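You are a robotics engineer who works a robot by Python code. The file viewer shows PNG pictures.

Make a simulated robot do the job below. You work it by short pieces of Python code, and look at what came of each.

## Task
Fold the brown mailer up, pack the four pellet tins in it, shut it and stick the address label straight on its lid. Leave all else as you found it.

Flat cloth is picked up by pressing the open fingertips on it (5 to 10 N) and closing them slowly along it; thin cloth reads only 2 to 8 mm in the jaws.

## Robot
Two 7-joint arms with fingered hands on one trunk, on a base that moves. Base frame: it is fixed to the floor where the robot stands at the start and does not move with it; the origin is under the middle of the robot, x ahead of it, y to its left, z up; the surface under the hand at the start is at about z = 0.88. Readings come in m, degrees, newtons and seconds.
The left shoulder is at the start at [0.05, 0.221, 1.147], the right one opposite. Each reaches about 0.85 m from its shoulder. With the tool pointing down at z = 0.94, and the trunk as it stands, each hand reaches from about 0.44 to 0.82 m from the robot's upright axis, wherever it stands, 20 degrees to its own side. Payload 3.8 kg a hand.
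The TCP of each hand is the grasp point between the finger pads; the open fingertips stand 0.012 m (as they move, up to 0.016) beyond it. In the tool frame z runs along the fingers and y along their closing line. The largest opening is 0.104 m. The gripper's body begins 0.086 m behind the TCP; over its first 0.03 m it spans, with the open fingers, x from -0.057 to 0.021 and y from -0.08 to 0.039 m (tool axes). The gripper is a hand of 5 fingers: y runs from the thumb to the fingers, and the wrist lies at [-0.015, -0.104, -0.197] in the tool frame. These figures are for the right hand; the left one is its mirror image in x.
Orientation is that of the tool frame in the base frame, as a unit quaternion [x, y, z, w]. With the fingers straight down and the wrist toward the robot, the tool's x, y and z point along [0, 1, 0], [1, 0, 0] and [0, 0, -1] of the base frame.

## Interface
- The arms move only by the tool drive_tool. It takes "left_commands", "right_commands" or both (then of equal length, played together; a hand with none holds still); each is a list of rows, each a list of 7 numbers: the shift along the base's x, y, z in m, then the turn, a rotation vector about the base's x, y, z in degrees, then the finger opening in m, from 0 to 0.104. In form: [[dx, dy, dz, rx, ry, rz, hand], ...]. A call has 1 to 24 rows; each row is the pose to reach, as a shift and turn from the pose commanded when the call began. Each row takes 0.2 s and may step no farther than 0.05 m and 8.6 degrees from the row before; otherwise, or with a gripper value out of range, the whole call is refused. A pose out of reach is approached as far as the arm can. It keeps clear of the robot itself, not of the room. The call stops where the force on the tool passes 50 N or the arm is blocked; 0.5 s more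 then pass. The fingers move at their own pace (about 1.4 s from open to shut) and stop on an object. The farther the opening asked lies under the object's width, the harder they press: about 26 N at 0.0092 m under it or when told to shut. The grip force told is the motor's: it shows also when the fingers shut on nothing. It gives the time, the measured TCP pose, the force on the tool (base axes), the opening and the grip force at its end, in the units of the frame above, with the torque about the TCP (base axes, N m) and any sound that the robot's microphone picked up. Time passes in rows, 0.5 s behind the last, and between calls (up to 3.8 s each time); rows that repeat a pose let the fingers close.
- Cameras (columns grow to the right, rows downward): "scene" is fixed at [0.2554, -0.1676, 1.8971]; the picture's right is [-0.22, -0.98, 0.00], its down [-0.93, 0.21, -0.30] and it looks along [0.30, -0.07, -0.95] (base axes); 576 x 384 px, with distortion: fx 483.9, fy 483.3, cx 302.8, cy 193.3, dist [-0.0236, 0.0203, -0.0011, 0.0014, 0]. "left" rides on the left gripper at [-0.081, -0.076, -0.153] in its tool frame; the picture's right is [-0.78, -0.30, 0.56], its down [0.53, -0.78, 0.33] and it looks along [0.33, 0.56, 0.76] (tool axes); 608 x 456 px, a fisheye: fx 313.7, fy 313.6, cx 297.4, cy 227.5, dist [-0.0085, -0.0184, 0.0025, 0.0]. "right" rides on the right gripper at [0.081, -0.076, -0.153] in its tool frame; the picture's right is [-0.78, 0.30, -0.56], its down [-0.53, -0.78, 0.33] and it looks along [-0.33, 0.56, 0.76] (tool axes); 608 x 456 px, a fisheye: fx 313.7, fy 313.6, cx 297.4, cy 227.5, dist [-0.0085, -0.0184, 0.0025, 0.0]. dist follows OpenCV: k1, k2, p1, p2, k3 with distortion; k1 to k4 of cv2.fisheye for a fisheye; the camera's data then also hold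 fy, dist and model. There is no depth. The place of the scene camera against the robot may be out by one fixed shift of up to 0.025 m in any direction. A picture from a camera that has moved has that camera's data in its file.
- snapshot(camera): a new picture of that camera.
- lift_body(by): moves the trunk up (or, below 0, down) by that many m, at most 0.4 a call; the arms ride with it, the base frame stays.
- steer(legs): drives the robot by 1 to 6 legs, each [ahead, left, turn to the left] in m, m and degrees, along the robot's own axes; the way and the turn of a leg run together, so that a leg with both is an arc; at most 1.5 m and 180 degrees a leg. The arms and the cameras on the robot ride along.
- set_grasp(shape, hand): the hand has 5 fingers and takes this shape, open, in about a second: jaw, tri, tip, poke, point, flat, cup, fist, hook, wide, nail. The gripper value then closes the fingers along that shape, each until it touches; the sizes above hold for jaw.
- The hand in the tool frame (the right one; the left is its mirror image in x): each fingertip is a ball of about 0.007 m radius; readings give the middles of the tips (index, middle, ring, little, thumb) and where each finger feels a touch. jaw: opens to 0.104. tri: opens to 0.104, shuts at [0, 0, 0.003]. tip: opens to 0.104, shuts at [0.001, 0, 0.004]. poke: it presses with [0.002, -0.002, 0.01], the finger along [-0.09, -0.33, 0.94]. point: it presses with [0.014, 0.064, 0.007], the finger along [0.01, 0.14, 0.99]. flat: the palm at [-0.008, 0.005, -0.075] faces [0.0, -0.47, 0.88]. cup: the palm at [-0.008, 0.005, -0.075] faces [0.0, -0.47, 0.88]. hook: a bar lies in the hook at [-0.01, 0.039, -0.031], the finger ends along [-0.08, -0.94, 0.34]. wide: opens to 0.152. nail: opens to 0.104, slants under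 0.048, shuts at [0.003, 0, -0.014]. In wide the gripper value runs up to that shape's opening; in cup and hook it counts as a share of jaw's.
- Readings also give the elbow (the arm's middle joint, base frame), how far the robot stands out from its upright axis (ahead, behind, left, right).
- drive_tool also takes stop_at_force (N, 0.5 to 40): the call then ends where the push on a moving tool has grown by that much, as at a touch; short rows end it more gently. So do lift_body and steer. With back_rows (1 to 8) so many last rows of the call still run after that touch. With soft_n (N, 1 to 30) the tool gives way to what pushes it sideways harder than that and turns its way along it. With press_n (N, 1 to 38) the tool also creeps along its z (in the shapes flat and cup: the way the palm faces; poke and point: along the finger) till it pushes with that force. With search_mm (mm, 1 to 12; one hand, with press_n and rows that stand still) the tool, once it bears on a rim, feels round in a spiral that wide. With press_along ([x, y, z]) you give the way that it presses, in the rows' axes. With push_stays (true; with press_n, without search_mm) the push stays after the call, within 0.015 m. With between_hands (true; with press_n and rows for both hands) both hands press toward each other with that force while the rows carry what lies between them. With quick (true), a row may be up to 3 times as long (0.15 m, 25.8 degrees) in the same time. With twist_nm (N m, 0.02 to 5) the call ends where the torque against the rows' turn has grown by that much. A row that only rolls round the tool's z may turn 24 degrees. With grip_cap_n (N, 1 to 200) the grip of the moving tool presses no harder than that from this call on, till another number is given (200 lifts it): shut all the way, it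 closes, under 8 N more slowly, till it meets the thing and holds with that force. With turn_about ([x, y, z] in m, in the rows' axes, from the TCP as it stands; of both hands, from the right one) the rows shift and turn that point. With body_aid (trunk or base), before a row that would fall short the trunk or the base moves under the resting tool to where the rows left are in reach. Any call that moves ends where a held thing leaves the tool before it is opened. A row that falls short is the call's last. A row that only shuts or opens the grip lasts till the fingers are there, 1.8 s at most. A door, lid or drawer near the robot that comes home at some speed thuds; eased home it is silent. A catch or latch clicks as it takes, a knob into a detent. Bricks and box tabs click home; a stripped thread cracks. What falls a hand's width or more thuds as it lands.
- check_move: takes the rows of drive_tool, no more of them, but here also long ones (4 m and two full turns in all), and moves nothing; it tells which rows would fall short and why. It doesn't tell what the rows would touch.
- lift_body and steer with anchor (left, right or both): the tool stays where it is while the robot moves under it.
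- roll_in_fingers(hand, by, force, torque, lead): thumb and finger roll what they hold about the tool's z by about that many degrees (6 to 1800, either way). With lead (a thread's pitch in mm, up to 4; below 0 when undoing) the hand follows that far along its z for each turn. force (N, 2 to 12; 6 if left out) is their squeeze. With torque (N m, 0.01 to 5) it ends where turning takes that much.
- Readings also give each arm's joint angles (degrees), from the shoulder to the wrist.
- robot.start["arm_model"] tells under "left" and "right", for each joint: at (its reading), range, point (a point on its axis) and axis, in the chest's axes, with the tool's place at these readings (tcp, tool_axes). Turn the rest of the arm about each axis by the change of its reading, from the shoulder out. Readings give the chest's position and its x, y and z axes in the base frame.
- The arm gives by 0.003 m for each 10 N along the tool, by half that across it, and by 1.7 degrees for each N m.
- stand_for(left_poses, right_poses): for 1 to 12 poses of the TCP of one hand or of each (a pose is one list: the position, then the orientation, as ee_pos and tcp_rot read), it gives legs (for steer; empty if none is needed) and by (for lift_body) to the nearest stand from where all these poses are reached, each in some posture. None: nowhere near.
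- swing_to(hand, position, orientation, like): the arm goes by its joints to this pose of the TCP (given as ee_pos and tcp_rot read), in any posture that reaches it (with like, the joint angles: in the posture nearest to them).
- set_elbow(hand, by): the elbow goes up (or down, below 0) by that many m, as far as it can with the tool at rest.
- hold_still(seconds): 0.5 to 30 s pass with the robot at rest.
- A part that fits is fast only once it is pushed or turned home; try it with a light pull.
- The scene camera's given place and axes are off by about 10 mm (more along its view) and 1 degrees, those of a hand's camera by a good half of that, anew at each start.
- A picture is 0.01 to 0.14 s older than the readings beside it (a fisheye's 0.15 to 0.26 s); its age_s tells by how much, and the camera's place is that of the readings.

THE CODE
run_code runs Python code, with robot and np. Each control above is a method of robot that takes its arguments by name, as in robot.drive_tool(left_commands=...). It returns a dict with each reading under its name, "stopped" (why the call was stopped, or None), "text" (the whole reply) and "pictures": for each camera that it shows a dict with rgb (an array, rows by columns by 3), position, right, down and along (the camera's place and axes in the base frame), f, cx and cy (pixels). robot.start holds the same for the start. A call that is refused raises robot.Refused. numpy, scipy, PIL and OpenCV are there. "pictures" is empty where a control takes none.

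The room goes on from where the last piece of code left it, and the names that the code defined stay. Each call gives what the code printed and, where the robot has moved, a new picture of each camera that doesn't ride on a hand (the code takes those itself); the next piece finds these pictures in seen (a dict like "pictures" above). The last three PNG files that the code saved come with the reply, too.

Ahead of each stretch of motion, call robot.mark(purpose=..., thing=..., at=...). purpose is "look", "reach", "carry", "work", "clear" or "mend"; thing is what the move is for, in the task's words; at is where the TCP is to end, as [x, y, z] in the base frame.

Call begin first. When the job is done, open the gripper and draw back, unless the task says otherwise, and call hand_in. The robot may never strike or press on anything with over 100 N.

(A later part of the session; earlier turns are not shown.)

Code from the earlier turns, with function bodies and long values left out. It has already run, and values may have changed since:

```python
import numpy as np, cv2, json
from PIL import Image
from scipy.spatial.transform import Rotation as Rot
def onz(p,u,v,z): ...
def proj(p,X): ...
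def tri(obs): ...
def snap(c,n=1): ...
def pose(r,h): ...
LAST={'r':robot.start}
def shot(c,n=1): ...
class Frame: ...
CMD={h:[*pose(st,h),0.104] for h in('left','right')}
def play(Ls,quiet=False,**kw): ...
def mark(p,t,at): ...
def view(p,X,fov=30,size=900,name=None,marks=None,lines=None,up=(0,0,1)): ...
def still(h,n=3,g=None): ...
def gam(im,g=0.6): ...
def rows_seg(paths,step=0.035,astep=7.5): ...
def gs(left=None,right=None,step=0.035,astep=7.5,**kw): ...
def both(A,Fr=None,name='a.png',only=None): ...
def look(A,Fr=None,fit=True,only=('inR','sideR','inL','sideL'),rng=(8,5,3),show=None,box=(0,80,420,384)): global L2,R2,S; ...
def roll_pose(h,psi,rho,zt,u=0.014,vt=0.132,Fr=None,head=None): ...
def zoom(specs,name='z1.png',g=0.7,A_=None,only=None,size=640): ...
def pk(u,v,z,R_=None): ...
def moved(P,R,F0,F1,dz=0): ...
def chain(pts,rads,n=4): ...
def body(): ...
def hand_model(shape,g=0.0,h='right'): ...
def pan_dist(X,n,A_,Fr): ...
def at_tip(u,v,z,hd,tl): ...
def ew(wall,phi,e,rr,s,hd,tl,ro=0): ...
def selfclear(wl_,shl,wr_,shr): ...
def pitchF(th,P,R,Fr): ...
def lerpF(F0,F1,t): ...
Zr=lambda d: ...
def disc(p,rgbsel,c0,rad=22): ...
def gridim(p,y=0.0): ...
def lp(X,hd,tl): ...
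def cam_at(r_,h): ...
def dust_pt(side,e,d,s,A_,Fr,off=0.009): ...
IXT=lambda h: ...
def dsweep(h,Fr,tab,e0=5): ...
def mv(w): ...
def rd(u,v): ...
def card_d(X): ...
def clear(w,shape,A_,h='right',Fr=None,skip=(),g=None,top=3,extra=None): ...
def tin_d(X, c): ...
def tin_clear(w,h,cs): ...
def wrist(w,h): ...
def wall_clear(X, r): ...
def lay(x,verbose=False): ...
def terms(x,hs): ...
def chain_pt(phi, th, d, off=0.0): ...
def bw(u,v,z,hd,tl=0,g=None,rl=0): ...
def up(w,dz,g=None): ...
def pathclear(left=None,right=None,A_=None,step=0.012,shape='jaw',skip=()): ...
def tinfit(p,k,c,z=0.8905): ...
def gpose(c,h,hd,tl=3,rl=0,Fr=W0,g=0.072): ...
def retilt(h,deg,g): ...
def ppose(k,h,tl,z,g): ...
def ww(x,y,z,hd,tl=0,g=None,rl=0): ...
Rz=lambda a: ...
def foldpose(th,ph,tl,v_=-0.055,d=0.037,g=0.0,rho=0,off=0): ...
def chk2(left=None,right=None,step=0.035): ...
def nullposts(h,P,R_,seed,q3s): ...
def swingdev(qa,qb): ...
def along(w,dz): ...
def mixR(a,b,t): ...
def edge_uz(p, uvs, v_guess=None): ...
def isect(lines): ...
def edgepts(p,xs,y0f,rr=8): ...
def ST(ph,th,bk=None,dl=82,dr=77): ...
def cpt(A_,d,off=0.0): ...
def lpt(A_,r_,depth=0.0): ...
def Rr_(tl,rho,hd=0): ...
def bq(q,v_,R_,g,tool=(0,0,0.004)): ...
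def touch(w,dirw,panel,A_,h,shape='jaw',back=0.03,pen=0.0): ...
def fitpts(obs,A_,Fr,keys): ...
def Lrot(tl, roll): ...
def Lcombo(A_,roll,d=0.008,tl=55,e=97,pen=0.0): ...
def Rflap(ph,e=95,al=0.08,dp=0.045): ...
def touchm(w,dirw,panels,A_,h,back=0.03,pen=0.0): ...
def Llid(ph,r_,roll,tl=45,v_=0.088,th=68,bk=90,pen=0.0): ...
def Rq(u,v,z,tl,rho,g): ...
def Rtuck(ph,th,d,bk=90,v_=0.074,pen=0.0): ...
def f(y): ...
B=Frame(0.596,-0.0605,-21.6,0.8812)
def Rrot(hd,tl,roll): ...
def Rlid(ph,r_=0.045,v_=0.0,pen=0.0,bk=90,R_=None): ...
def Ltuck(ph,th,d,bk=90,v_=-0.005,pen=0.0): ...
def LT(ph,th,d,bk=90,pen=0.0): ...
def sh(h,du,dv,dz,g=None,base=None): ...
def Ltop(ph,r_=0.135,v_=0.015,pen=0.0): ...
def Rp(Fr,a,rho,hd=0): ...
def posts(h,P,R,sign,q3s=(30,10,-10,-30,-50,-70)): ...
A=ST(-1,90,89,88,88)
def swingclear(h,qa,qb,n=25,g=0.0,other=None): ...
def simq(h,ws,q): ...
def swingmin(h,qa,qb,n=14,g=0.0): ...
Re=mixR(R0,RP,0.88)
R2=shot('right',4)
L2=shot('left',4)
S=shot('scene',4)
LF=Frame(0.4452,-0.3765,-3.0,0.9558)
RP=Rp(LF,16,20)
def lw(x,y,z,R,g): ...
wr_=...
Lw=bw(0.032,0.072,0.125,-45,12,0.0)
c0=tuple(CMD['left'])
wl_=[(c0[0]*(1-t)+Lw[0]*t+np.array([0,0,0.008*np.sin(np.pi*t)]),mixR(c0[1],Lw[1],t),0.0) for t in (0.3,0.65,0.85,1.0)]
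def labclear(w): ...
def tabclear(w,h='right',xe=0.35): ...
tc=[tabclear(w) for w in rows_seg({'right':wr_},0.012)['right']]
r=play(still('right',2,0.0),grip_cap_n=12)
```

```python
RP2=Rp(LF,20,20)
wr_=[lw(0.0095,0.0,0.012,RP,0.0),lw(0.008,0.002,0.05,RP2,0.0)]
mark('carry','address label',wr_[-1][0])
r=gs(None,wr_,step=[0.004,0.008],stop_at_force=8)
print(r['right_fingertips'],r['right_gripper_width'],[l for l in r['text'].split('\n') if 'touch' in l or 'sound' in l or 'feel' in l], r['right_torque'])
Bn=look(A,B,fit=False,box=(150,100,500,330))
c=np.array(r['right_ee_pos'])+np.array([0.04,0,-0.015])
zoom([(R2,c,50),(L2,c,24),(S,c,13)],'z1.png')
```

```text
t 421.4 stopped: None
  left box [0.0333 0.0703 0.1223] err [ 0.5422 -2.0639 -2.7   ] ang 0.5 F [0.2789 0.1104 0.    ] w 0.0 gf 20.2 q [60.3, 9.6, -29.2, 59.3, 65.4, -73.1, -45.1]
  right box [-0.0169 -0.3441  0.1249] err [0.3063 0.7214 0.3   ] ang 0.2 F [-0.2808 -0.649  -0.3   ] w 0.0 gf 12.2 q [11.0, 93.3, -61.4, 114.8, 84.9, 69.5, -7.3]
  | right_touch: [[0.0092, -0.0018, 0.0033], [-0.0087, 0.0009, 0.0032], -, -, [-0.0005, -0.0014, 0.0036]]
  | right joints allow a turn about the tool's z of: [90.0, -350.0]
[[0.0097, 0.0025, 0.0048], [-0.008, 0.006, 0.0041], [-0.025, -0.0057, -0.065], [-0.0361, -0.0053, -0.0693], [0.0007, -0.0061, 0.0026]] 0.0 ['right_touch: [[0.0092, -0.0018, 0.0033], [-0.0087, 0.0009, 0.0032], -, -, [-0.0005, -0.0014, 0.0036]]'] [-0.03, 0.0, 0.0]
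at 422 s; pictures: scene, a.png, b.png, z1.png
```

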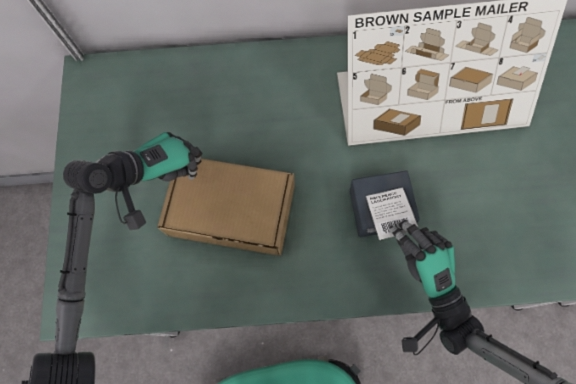

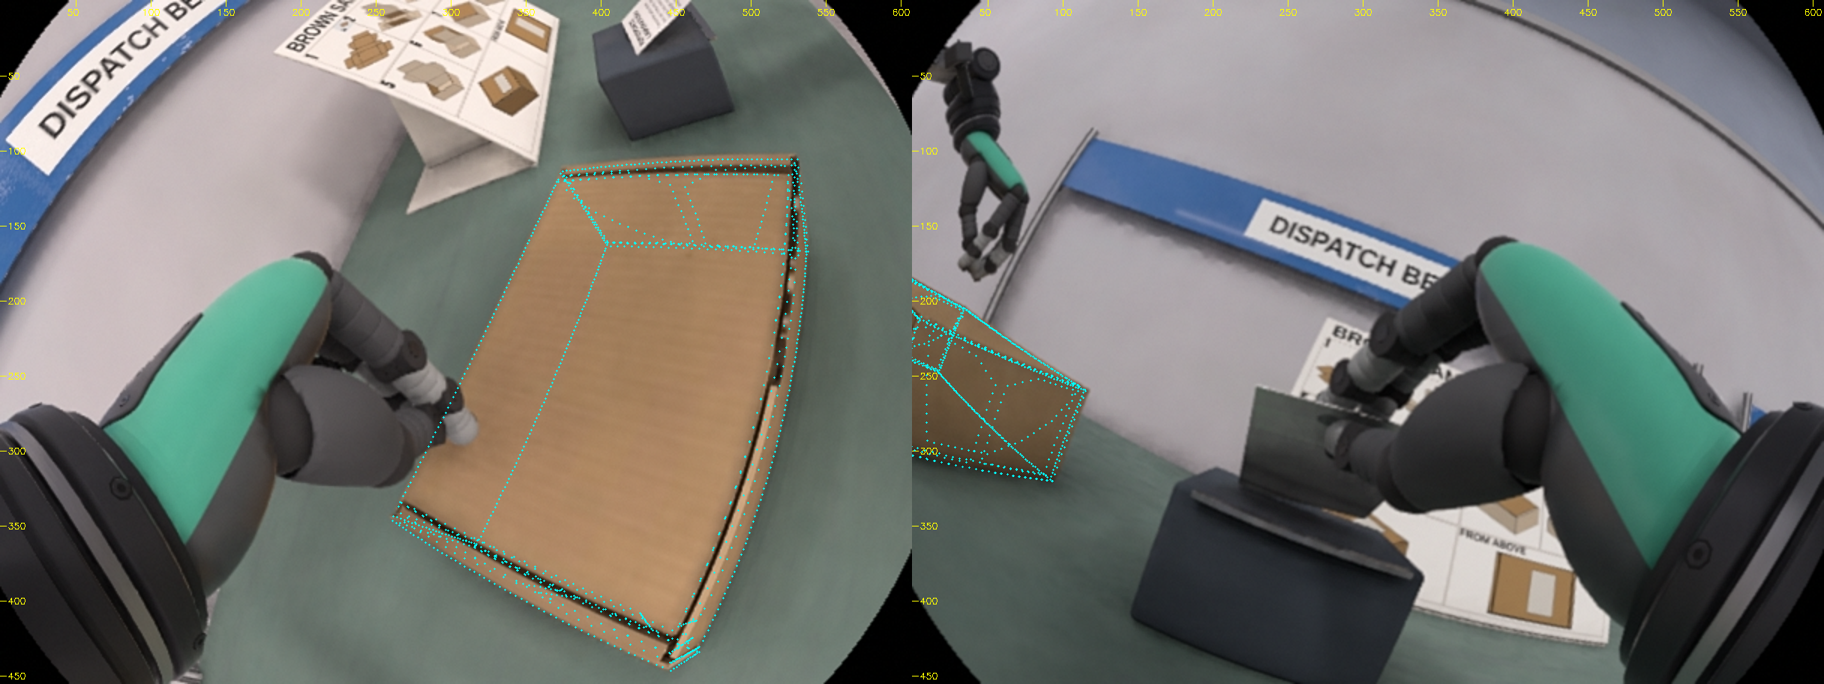

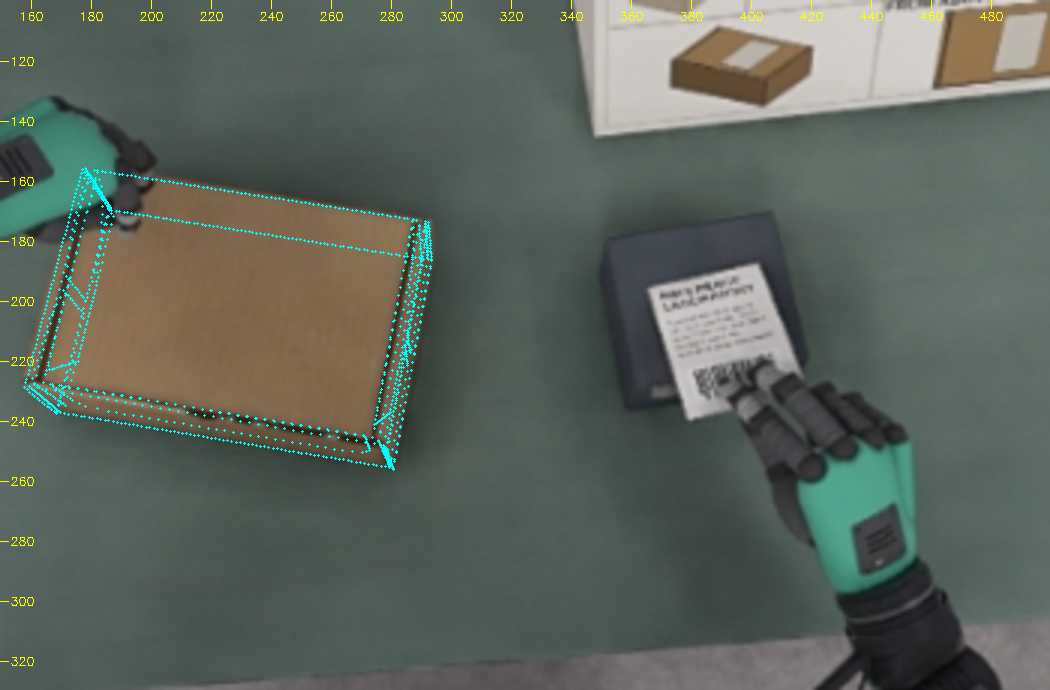

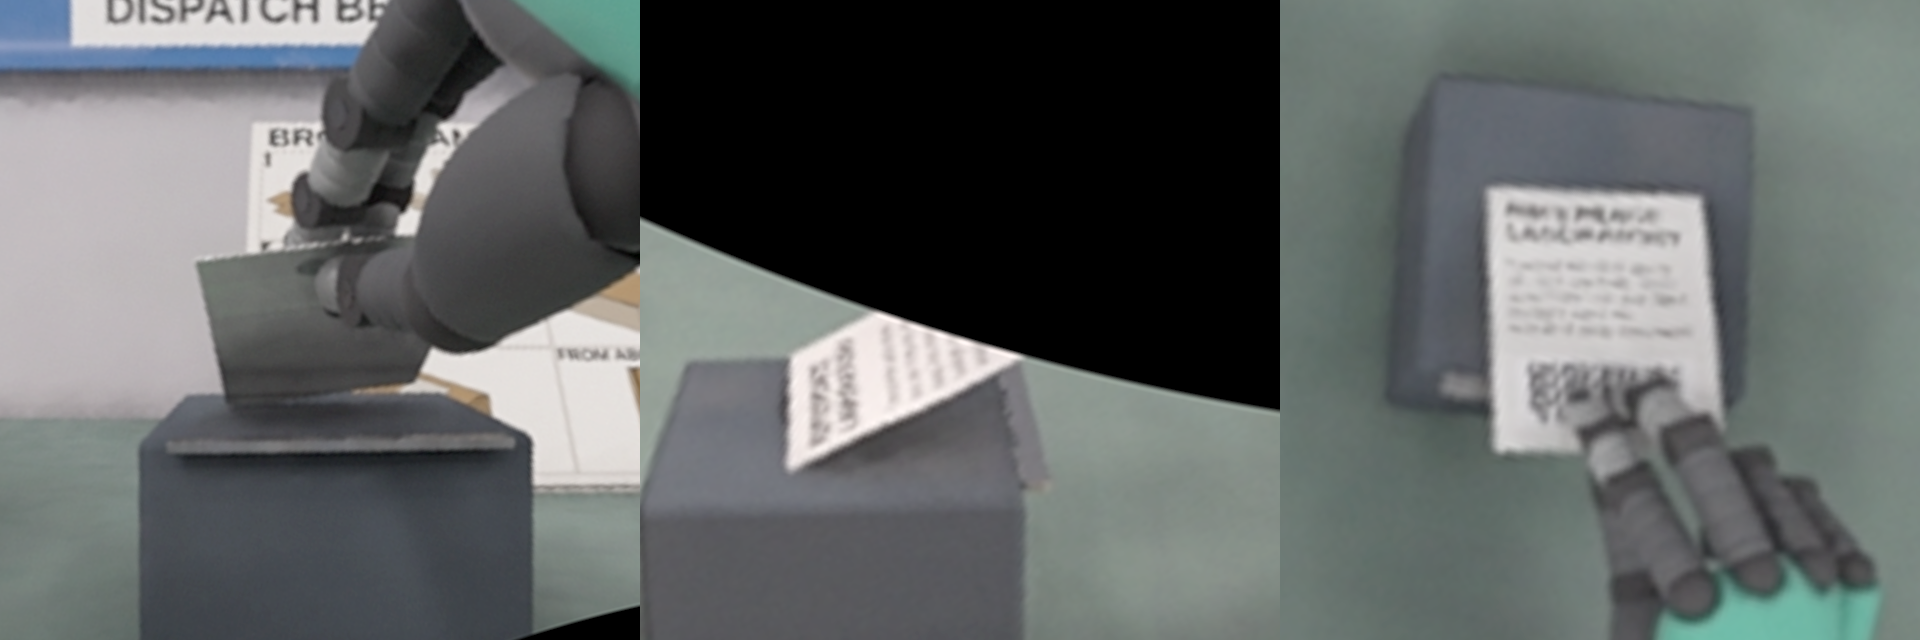

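```python
Vs=zoom([(R2,c,50),(L2,c,24),(S,c,13)],'z1.png')
Pm,Rm=pose(LAST['r'],'right')
obs={'FL':[(Vs[0],229,405),(Vs[1],151,472),(Vs[2],206,186)],'FR':[(Vs[0],419,379),(Vs[1],152,355),(Vs[2],422,196)],'NL':[(Vs[0],196,260),(Vs[2],217,452)]}
LT={}
for k,o in obs.items():
    X,e=tri(o); Xs,es=tri([o[0],o[-1]]); LT[k]=Rm.T@(Xs-Pm); print(k,X.round(4),np.round(e,4),Xs.round(4),np.round(es,4),'tool',LT[k].round(4))
ex=LT['FL']-LT['NL']; ey=LT['FL']-LT['FR']; print(np.linalg.norm(ex),np.linalg.norm(ey),np.degrees(np.arccos(ex@ey/np.linalg.norm(ex)/np.linalg.norm(ey))))
exw=Rm@ex/np.linalg.norm(ex); eyw=Rm@ey/np.linalg.norm(ey)
print('pitch down',np.degrees(np.arcsin(-exw[2])),'roll',np.degrees(np.arcsin(eyw[2])),'heading',np.degrees(np.arctan2(exw[1],exw[0])),np.degrees(np.arctan2(eyw[1],eyw[0]))-90)
```

```text
FL [ 0.547  -0.3428  0.9565] [0.0019 0.0011 0.0022] [ 0.5484 -0.3429  0.956 ] [0.0018 0.0018] tool [-0.0015 -0.0152  0.1106]
FR [ 0.5463 -0.4196  0.9653] [0.002  0.0006 0.0018] [ 0.5464 -0.4196  0.9657] [0.0018 0.0018] tool [-0.0732 -0.0057  0.0832]
NL [ 0.4436 -0.3369  1.0062] [0.0009 0.0009] [ 0.4436 -0.3369  1.0062] [0.0009 0.0009] tool [ 0.0383 -0.0039  0.0019]
0.1163204056075696 0.07739445055608997 88.51036718541326
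pitch down 25.5279611277193 roll -7.168652534121512 heading -3.252483233560318 -1.4742631047917882
at 422 s; pictures: z1.png
```

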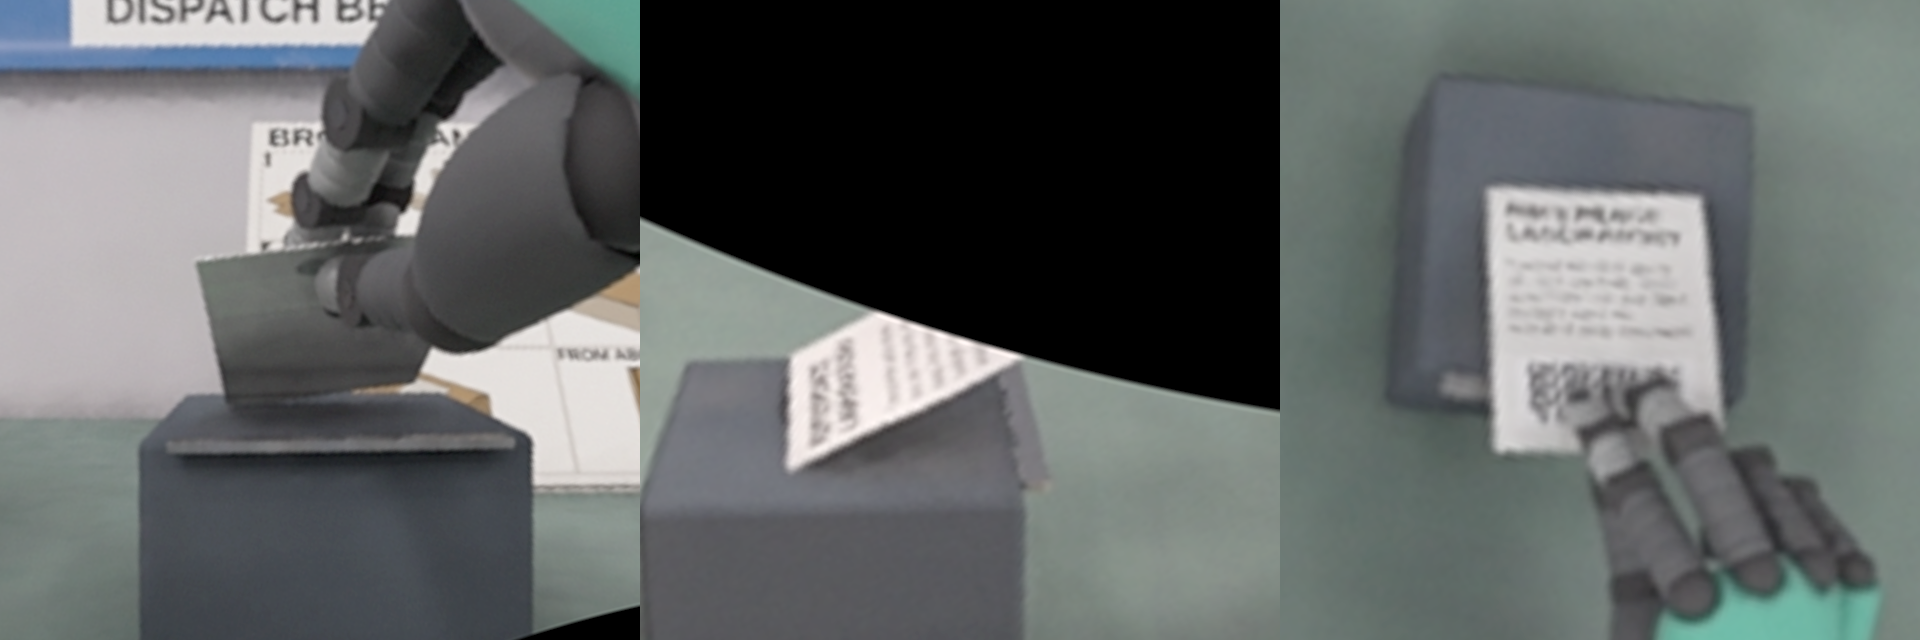

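```python
def labframe(LT):
    ey=LT['FL']-LT['FR']; ey/=np.linalg.norm(ey); ex=LT['FL']-LT['NL']
    if 'NR' in LT: ex=ex+LT['FR']-LT['NR']
    ex/=np.linalg.norm(ex); ey=ey-ex*(ex@ey); ey/=np.linalg.norm(ey)
    return (LT['FL']+LT['FR'])/2,np.stack([ex,ey,np.cross(ex,ey)],1)
Ft,Mt=labframe(LT)
def labpose(u,v,z,pitch,g=0.0,yaw=0,roll=0):
    Mw=B.R@Rot.from_euler('ZYX',[yaw,pitch,roll],degrees=True).as_matrix(); R=Mw@Mt.T
    return (B.w(np.array([u,v,z],float))-R@Ft,R,g)
Hv=labpose(0.056,-0.019,0.100,21)
print(B.b(Hv[0]).round(4),'tool z',Hv[1][:,2].round(3),'wrist',wrist(Hv,'right').round(3))
c0=tuple(CMD['right'])
def arc(a,b,t,dz): return (a[0]*(1-t)+b[0]*t+np.array([0,0,dz]),mixR(a[1],b[1],t),0.0)
wr_=[arc(c0,Hv,0.02,0.018),arc(c0,Hv,0.15,0.03),arc(c0,Hv,0.5,0.03),arc(c0,Hv,0.85,0.018),Hv]
pathclear(None,wr_,A); print(chk2(None,wr_)); simq('right',wr_,np.array(LAST['r']['right_joint angles']))
print([round(min((w[0]+w[1]@LT[k])[2] for k in LT),3) for w in wr_])
```

```text
[-0.0413 -0.0173  0.1379] tool z [ 0.977 -0.032 -0.211] wrist [ 0.337 -0.048  0.958]
right 31 [(25, 'front', 'thumb', 30), (27, 'lid', 'thumb', 30), (28, 'tuck', 'thumb', 30), (33, 'label', 'thtip', 0), (39, 'table', 'body', 30), (41, 'topR', 'thumb', 22), (42, 'inR', 'thumb', 22)]
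self (86, 'fing0', 'tip0', 30)
every row is in reach
[ 0.455 -0.369  1.024] [ 12.  96. -61. 118.  88.  69.  -9.] 0.0000 [ 0.06 -0.54  1.24]
[ 0.468 -0.328  1.038] [ 14.  91. -59. 124.  94.  66. -20.] 0.0000 [ 0.06 -0.54  1.22]
[ 0.502 -0.218  1.042] [ 19.  65. -58. 125. 103.  65. -52.] 0.0000 [ 0.1 -0.5  1.1]
[ 0.537 -0.108  1.035] [ 25.  35. -63. 111. 100.  70. -69.] 0.0000 [ 0.15 -0.39  1.  ]
[ 0.551 -0.061  1.019] [ 28.  22. -65. 100.  96.  74. -70.] 0.0000 [ 0.17 -0.33  0.98]
[np.float64(0.974), np.float64(0.99), np.float64(0.999), np.float64(0.995), np.float64(0.981)]
at 424 s; pictures: scene
```

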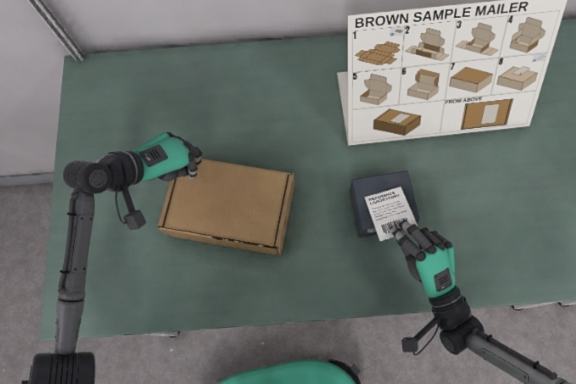

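```python
Hv=labpose(0.056,-0.019,0.106,22)
wr_=[arc(c0,Hv,0.02,0.018),arc(c0,Hv,0.15,0.03),arc(c0,Hv,0.5,0.03),arc(c0,Hv,0.85,0.014),Hv]
mark('carry','address label',Hv[0])
r=gs(None,wr_,step=[0.02,0.025,0.03,0.03,0.02])
print(r['right_fingertips'],[l for l in r['text'].split('\n') if 'touch' in l or 'sound' in l])
snap('scene'); S=shot('scene',3); R2=shot('right',3); L2=shot('left',3)
Pm,Rm=pose(LAST['r'],'right'); mk=np.array([Pm+Rm@LT[k] for k in LT])
c=B.w(np.array([0.005,-0.019,0.12]))
Vs=[view(R2,c,fov=45,size=640,marks=mk),view(L2,c,fov=50,size=640,marks=mk),view(S,c,fov=12,size=640,up=B.R[:,0],marks=mk)]
Image.fromarray(np.hstack([V['im'] for V in Vs])).save('z1.png')
both(A,B)
```

```text
t 427.4 stopped: None
  left box [0.0334 0.0704 0.1226] err [ 0.7422 -2.0639 -2.4   ] ang 0.5 F [-0.0368  0.093   0.    ] w 0.0 gf 19.8 q [60.4, 9.6, -29.2, 59.2, 65.4, -73.2, -45.1]
  right box [-0.0424 -0.018   0.1451] err [-1.8867  0.0632 -0.4526] ang 0.1 F [0.4281 0.277  0.2   ] w 0.0 gf 12.2 q [28.2, 22.6, -64.9, 101.7, 98.4, 73.7, -72.4]
  | right_touch: [[0.0081, -0.0014, 0.0034], [-0.0093, 0.001, 0.0033], -, -, [0.0017, -0.0015, 0.0027]]
  | right joints allow a turn about the tool's z of: [90.0, -100.0]
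[[0.0076, 0.0031, 0.0036], [-0.008, 0.006, 0.0041], [-0.025, -0.0057, -0.065], [-0.0361, -0.0053, -0.0693], [0.0007, -0.0061, 0.0026]] ['right_touch: [[0.0081, -0.0014, 0.0034], [-0.0093, 0.001, 0.0033], -, -, [0.0017, -0.0015, 0.0027]]']
at 429 s; pictures: scene, z1.png, a.png
```

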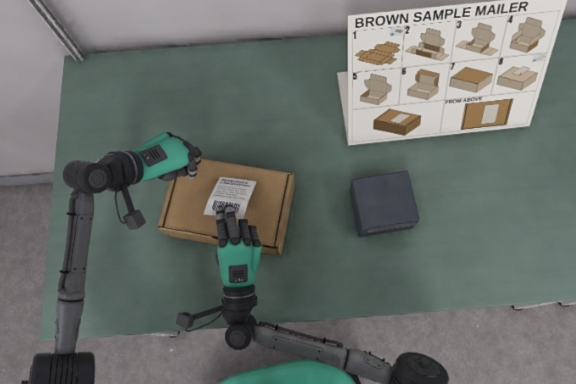

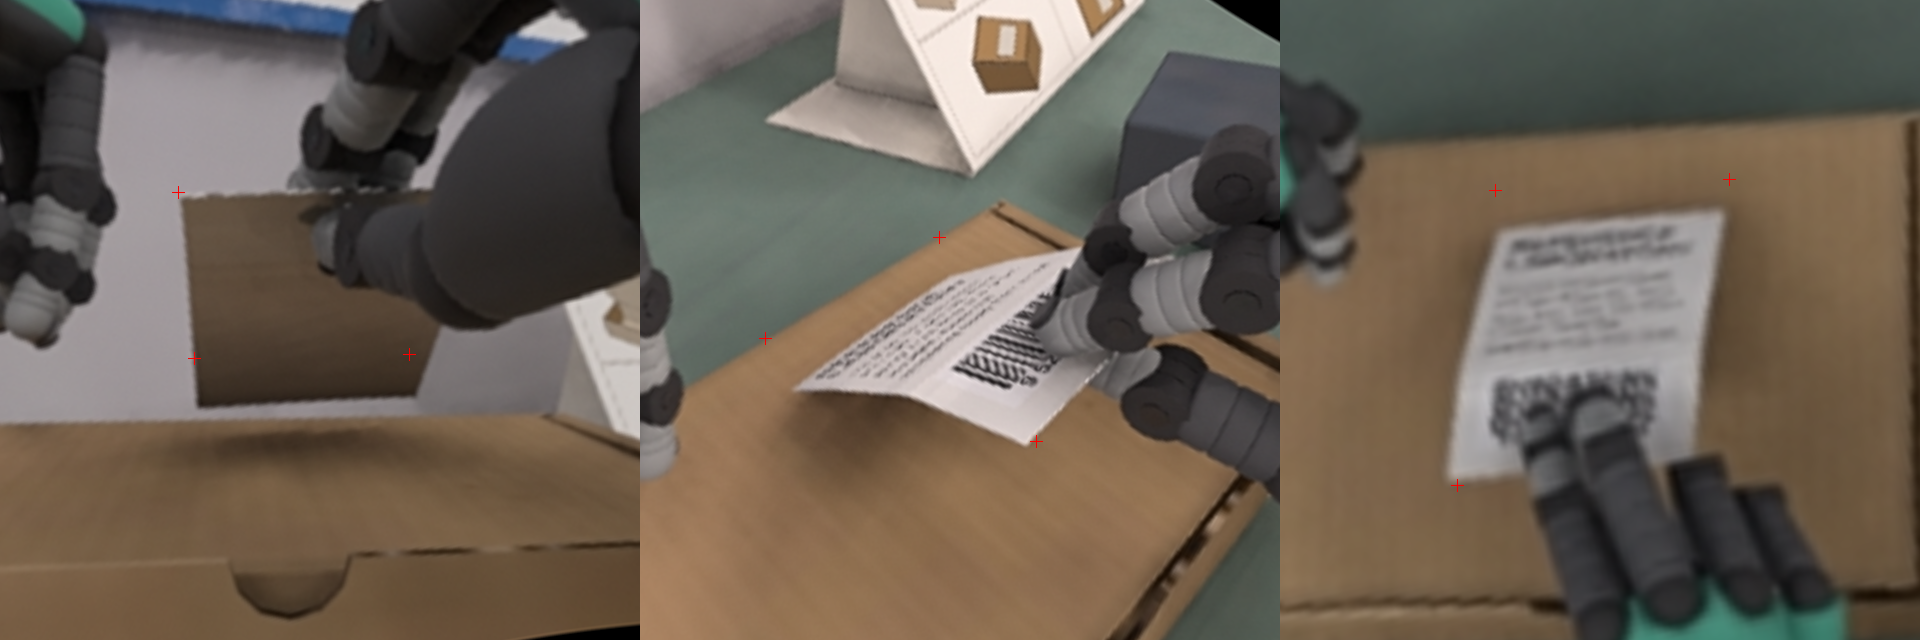

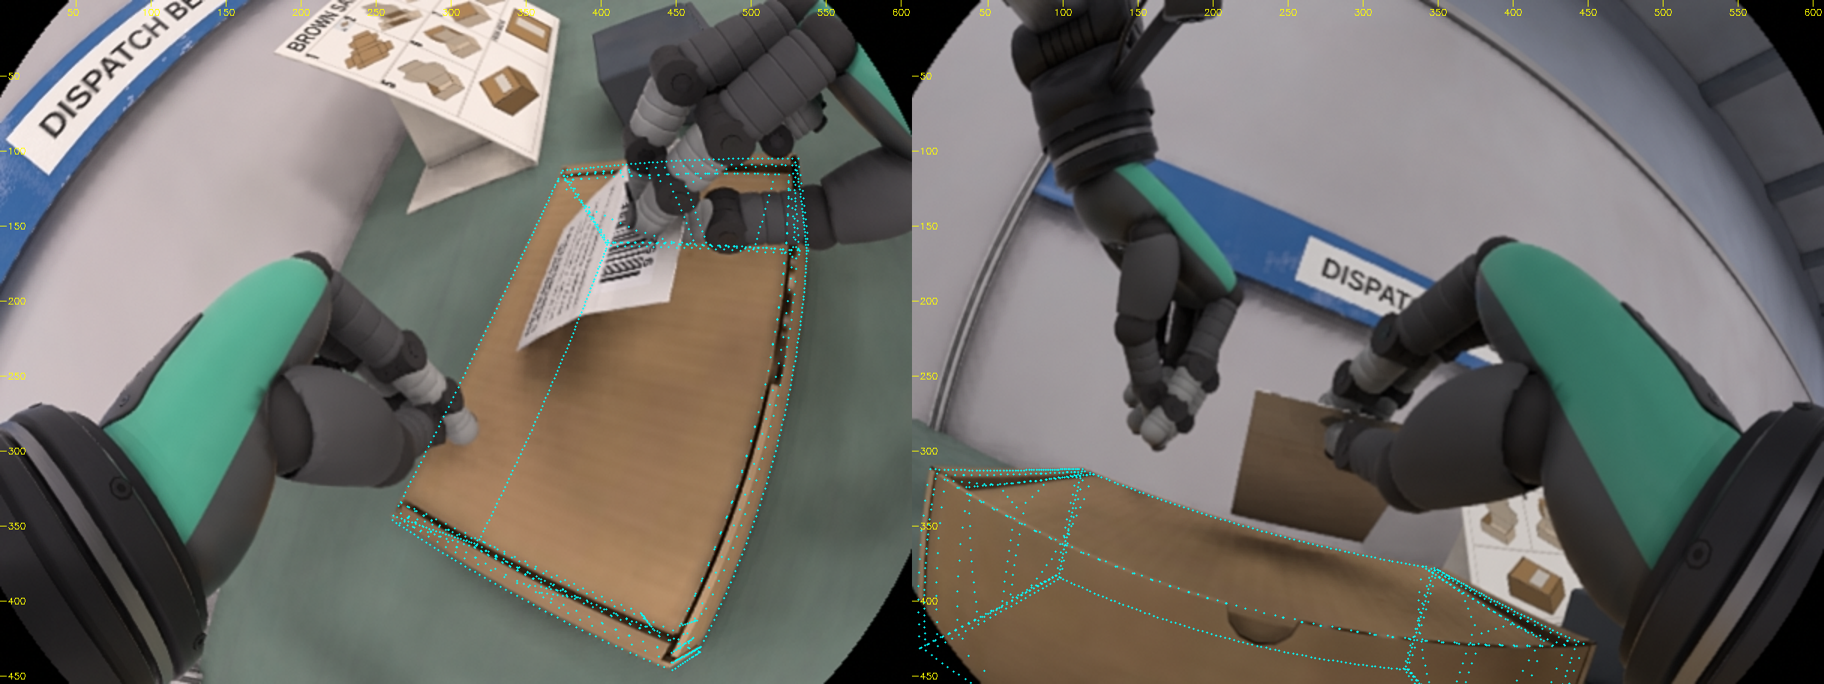

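```python
obs={'FL':[(Vs[0],198,407),(Vs[1],153,390),(Vs[2],217,231)],'FR':[(Vs[0],417,396),(Vs[1],313,277),(Vs[2],444,208)],'NL':[(Vs[0],181,198),(Vs[1],388,445),(Vs[2],170,481)]}
LW={}
for k,o in obs.items():
    X,e=tri(o); X2,e2=tri(o[:2]); X3,e3=tri([o[0],o[2]]); LW[k]=X; print(k,B.b(X).round(4),np.round(e,4),'| R+L',B.b(X2).round(4),'| R+S',B.b(X3).round(4))
def orthoB(p,z,res=0.0004,u0=-0.11,u1=0.11,v0=-0.15,v1=0.15,Fr=None):
    Fr=Fr or B; us=np.arange(u1,u0,-res); vs=np.arange(v1,v0,-res); V_,U_=np.meshgrid(vs,us)
    X=np.stack([U_.ravel(),V_.ravel(),np.full(U_.size,z)],1)@Fr.R.T+Fr.o
    uv=proj(p,X).astype(np.float32)
    return cv2.remap(np.ascontiguousarray(p['rgb']),uv[:,0].reshape(U_.shape),uv[:,1].reshape(U_.shape),cv2.INTER_CUBIC)
def gridB(im,res=0.0004,u1=0.11,v1=0.15,us=(-0.079,0.079,-0.0575,0.0575),vs=(-0.1235,0.1235,-0.0575,0.0195)):
    im=gam(im,0.75).copy()
    for u in us:
        r_=int(round((u1-u)/res)); im[r_,::4]=(0,255,255)
    for v in vs:
        c_=int(round((v1-v)/res)); im[::4,c_]=(0,255,255)
    return im
Image.fromarray(np.hstack([gridB(orthoB(S,0.079)),gridB(orthoB(L2,0.079))])).save('z2.png')
```

```text
FL [0.0451 0.0195 0.0896] [0.002  0.0011 0.0026] | R+L [0.0447 0.0182 0.089 ] | R+S [0.0459 0.0196 0.0898]
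FR [ 0.0463 -0.0571  0.0922] [0.0023 0.0011 0.0031] | R+L [ 0.046  -0.0587  0.0913] | R+S [ 0.0472 -0.057   0.0923]
NL [-0.0514  0.02    0.1477] [0.0016 0.0004 0.0014] | R+L [-0.0513  0.0191  0.1472] | R+S [-0.0512  0.0199  0.148 ]
at 429 s; pictures: z2.png
```

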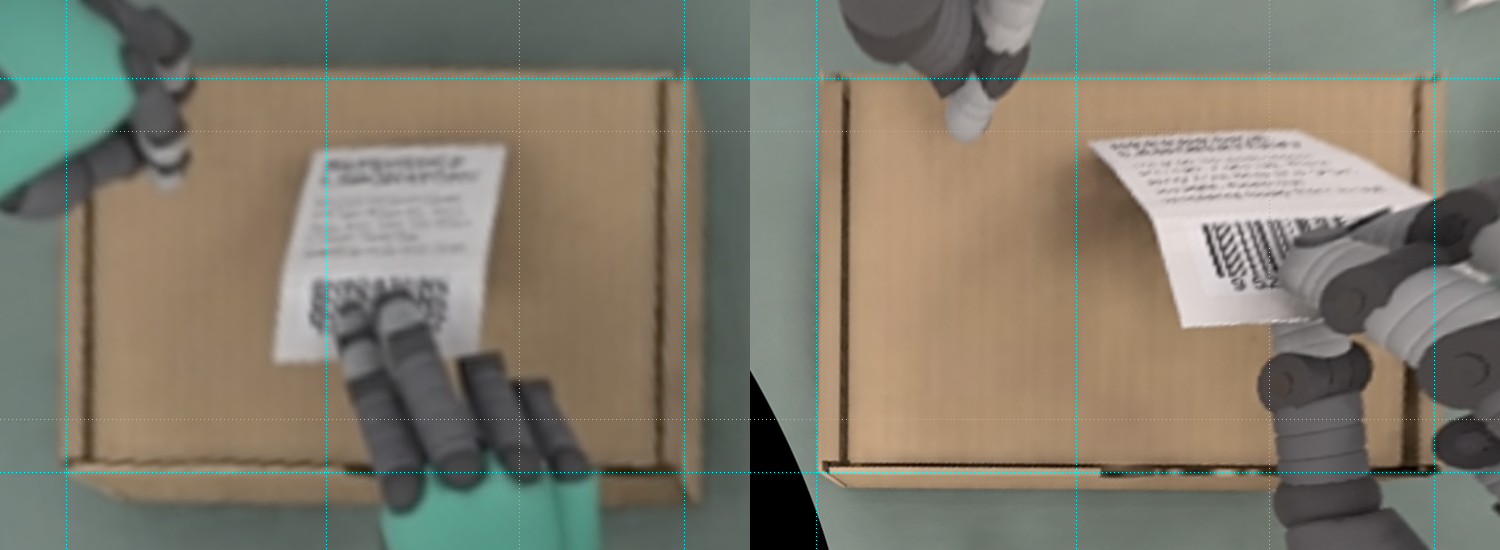

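```python
B=Frame(*(B.w(np.array([0.0018,0.0,0]))[:2]),B.yaw-0.5,0.8812); print(B.o,B.yaw)
ey=LW['FL']-LW['FR']; ey/=np.linalg.norm(ey); tg=B.R[:,1]
dR=Rot.from_rotvec(np.cross(ey,tg)).as_matrix(); print('correction',np.degrees(B.R.T@np.cross(ey,tg)).round(2))
Pm,Rm=pose(LAST['r'],'right'); errP=Pm-CMD['right'][0]; Rc=dR@CMD['right'][1]
Fw=(LW['FL']+LW['FR'])/2; dF=dR@(Fw-Pm)
def pit(a): return Rot.from_rotvec(B.R[:,1]*np.radians(a)).as_matrix()
T1=B.w(np.array([0.0565,-0.019,0.0805]))-dF
print('touch TCP',B.b(T1).round(4),'now',B.b(Pm).round(4))
vT=B.b(T1)[1]
w0=((Pm*0.3+T1*0.7)+np.array([0,0,0.004])-errP,Rc,0.0)
w1=(T1-errP,Rc,0.0)
w2=(B.w(np.array([-0.0378,vT,0.120]))-errP,pit(4)@Rc,0.0)
w3=(B.w(np.array([-0.0422,vT,0.1055]))-errP,pit(10)@Rc,0.0)
wr_=[w0,w1,w2,w3]
A=ST(-0.5,90,89,88,88)
pathclear(None,wr_,A,step=0.005); print(chk2(None,wr_)); print(w3[1][:,2].round(3),wrist(w3,'right').round(3))
```

```text
[ 0.5977 -0.0612  0.8812] -22.1
correction [ 1.95 -0.   -1.44]
touch TCP [-0.0316 -0.0186  0.1347] now [-0.044  -0.0183  0.1451]
right 12 [(3, 'front', 'thumb', 11), (3, 'lid', 'thumb', 11), (4, 'tuck', 'thumb', 11), (37, 'table', 'body', 3), (51, 'dustR', 'tip3', 11), (53, 'inR', 'tip3', 11), (56, 'topR', 'body', 7)]
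self (76, 'fing0', 'tip0', 3)
every row is in reach
[ 0.928 -0.028 -0.373] [ 0.333 -0.039  0.964]
at 431 s; pictures: scene
```

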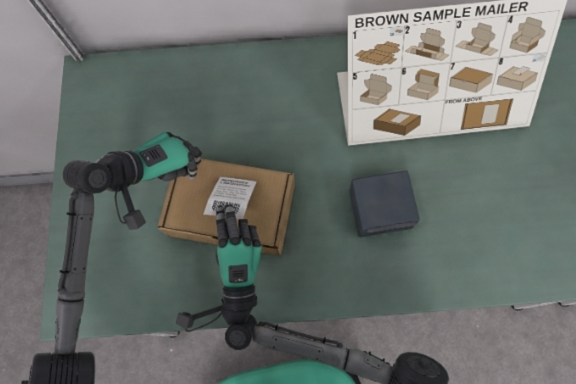

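```python
w3=(B.w(np.array([-0.0415,vT,0.108]))-errP,pit(10)@Rc,0.0); wr_=[w0,w1,w2,w3]
mark('carry','address label',w3[0])
r=gs(None,wr_,step=0.006,stop_at_force=4)
print([l for l in r['text'].split('\n') if 'touch' in l or 'sound' in l])
snap('scene'); S=shot('scene',3); R2=shot('right',3); L2=shot('left',3)
c=B.w(np.array([0.005,-0.019,0.095]))
Vs=[view(R2,c,fov=45,size=640),view(L2,c,fov=50,size=640),view(S,c,fov=12,size=640,up=B.R[:,0])]
Image.fromarray(np.hstack([V['im'] for V in Vs])).save('z1.png')
Image.fromarray(np.hstack([gridB(orthoB(S,0.079)),gridB(orthoB(L2,0.079))])).save('z2.png')
```

```text
t 433.2 stopped: None
  left box [0.0309 0.0715 0.1207] err [ 0.9422 -1.1639 -4.3   ] ang 0.5 F [-1.109 -0.99   0.4  ] w 0.0 gf 19.5 q [60.4, 9.6, -29.2, 59.2, 65.4, -73.2, -45.1]
  right box [-0.0398 -0.0177  0.1087] err [-0.0251  0.2126  0.2474] ang 0.1 F [ 0.3706  0.1505 -0.5   ] w 0.0 gf 11.9 q [25.1, 19.6, -62.1, 100.4, 104.8, 73.6, -72.6]
  | right_touch: [[0.008, -0.0017, 0.0035], [-0.0092, 0.0007, 0.004], -, -, [0.0006, -0.0008, 0.0034]]
  | right joints allow a turn about the tool's z of: [80.0, -100.0]
['right_touch: [[0.008, -0.0017, 0.0035], [-0.0092, 0.0007, 0.004], -, -, [0.0006, -0.0008, 0.0034]]']
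at 434 s; pictures: scene, z1.png, z2.png
```

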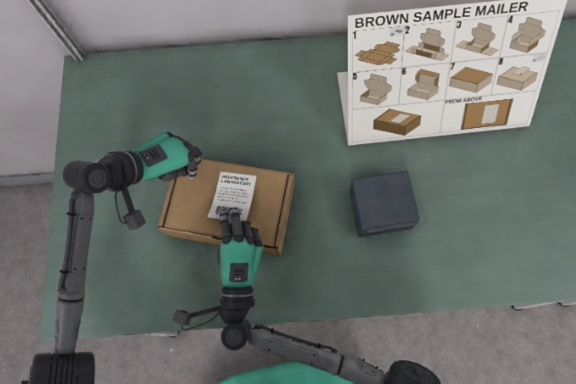

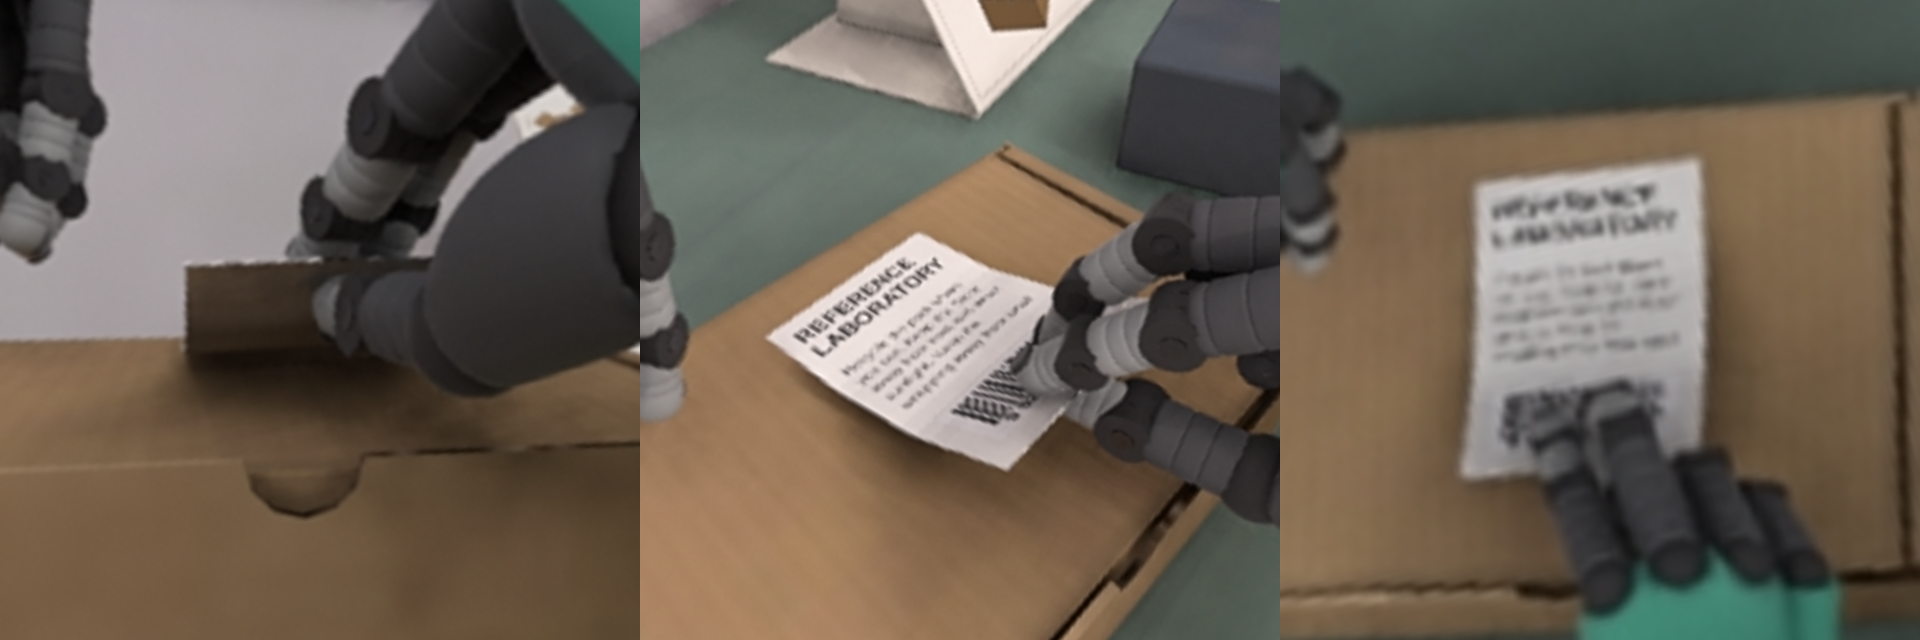

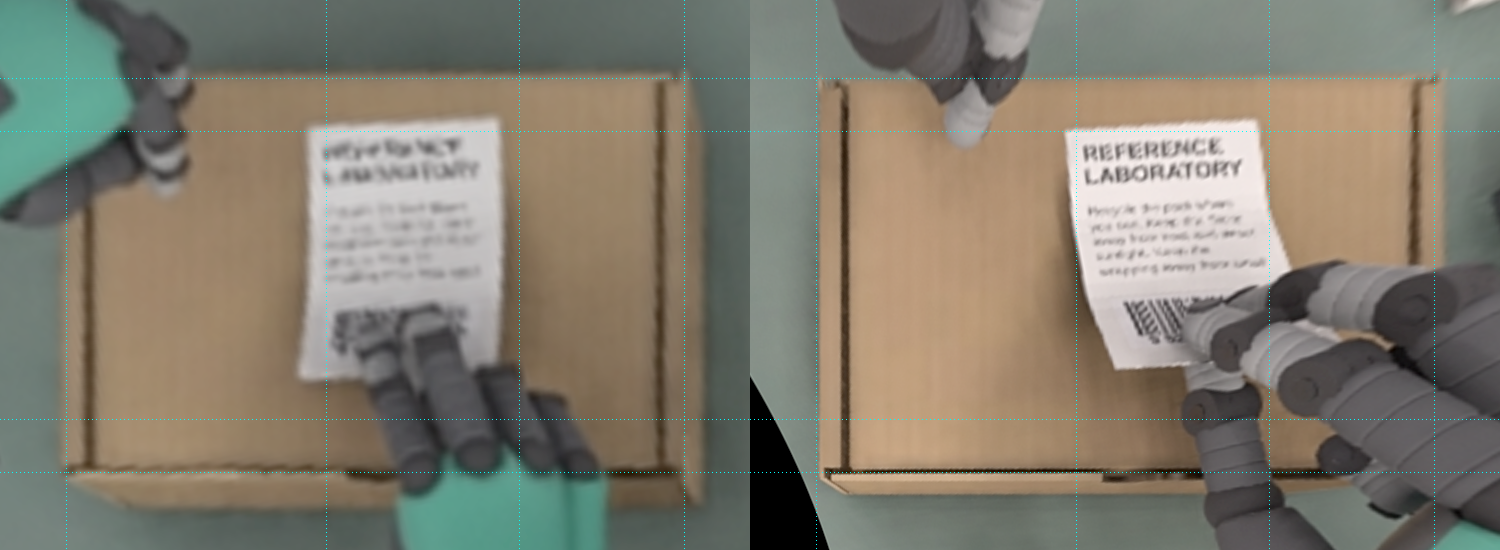

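```python
obs={'FL':[(Vs[1],126,337),(Vs[2],195,184)],'FR':[(Vs[1],279,232),(Vs[2],421,158)],'NL':[(Vs[0],186,265),(Vs[1],369,470),(Vs[2],181,477)]}
for k,o in obs.items():
    X,e=tri(o); LW[k]=X; print(k,B.b(X).round(4),np.round(e,4),[B.b(onz(*oo,0.8812+0.0795)).round(4) for oo in o[-2:]])
Pm,Rm=pose(LAST['r'],'right')
print('NL in tool',(Rm.T@(LW['NL']-Pm)).round(4),'before',LT['NL'].round(4))
d=B.b(LW['FL'])-B.b(LW['NL']); print('side heading',np.degrees(np.arctan2(d[1],d[0])))
```

```text
FL [0.0571 0.0254 0.0812] [0.0014 0.0014] [array([0.0572, 0.0241, 0.0795]), array([0.0588, 0.0268, 0.0795])]
FR [ 0.0611 -0.0509  0.081 ] [0.0012 0.0012] [array([ 0.0612, -0.0523,  0.0795]), array([ 0.0627, -0.05  ,  0.0795])]
NL [-0.0499  0.0198  0.1138] [0.0018 0.0008 0.0018] [array([-0.0382,  0.0037,  0.0795]), array([-0.0413,  0.0304,  0.0795])]
NL in tool [ 0.0387 -0.0058  0.0014] before [ 0.0383 -0.0039  0.0019]
side heading 2.9666271169045126
at 434 s; pictures: none, as the robot has not moved
```

```python
Rz=lambda a: Rot.from_euler('z',a,degrees=True).as_matrix()
c0=tuple(CMD['right'])
wr_=[(c0[0]+np.array([0,0,0.0005]),Rz(-1.6)@c0[1],0.0),(c0[0]+B.R@np.array([-0.001,0,0.0]),Rz(-3.1)@c0[1],0.0)]
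mark('carry','address label',wr_[-1][0])
r=gs(None,wr_,step=0.006)
snap('scene'); S=shot('scene',3); R2=shot('right',3); L2=shot('left',3)
Image.fromarray(np.hstack([gridB(orthoB(S,0.080)),gridB(orthoB(L2,0.080))])).save('z2.png')
```

```text
t 435.1 stopped: None
  left box [0.0308 0.0717 0.1207] err [ 0.9422 -0.9639 -4.3   ] ang 0.5 F [-0.5733 -0.4487 -0.8   ] w 0.0 gf 20.0 q [60.4, 9.6, -29.2, 59.2, 65.4, -73.2, -45.1]
  right box [-0.0416 -0.0173  0.1076] err [-0.5986  0.9363 -0.8526] ang 0.3 F [0.  0.  0.1] w 0.0 gf 11.9 q [24.9, 17.2, -61.9, 98.7, 103.7, 76.3, -73.6]
  | right_touch: [[0.0078, -0.0019, 0.004], [-0.0092, 0.0009, 0.0044], -, -, [0.0011, -0.0014, 0.0029]]
  | right joints allow a turn about the tool's z of: [70.0, -100.0]
at 436 s; pictures: scene, z2.png
```

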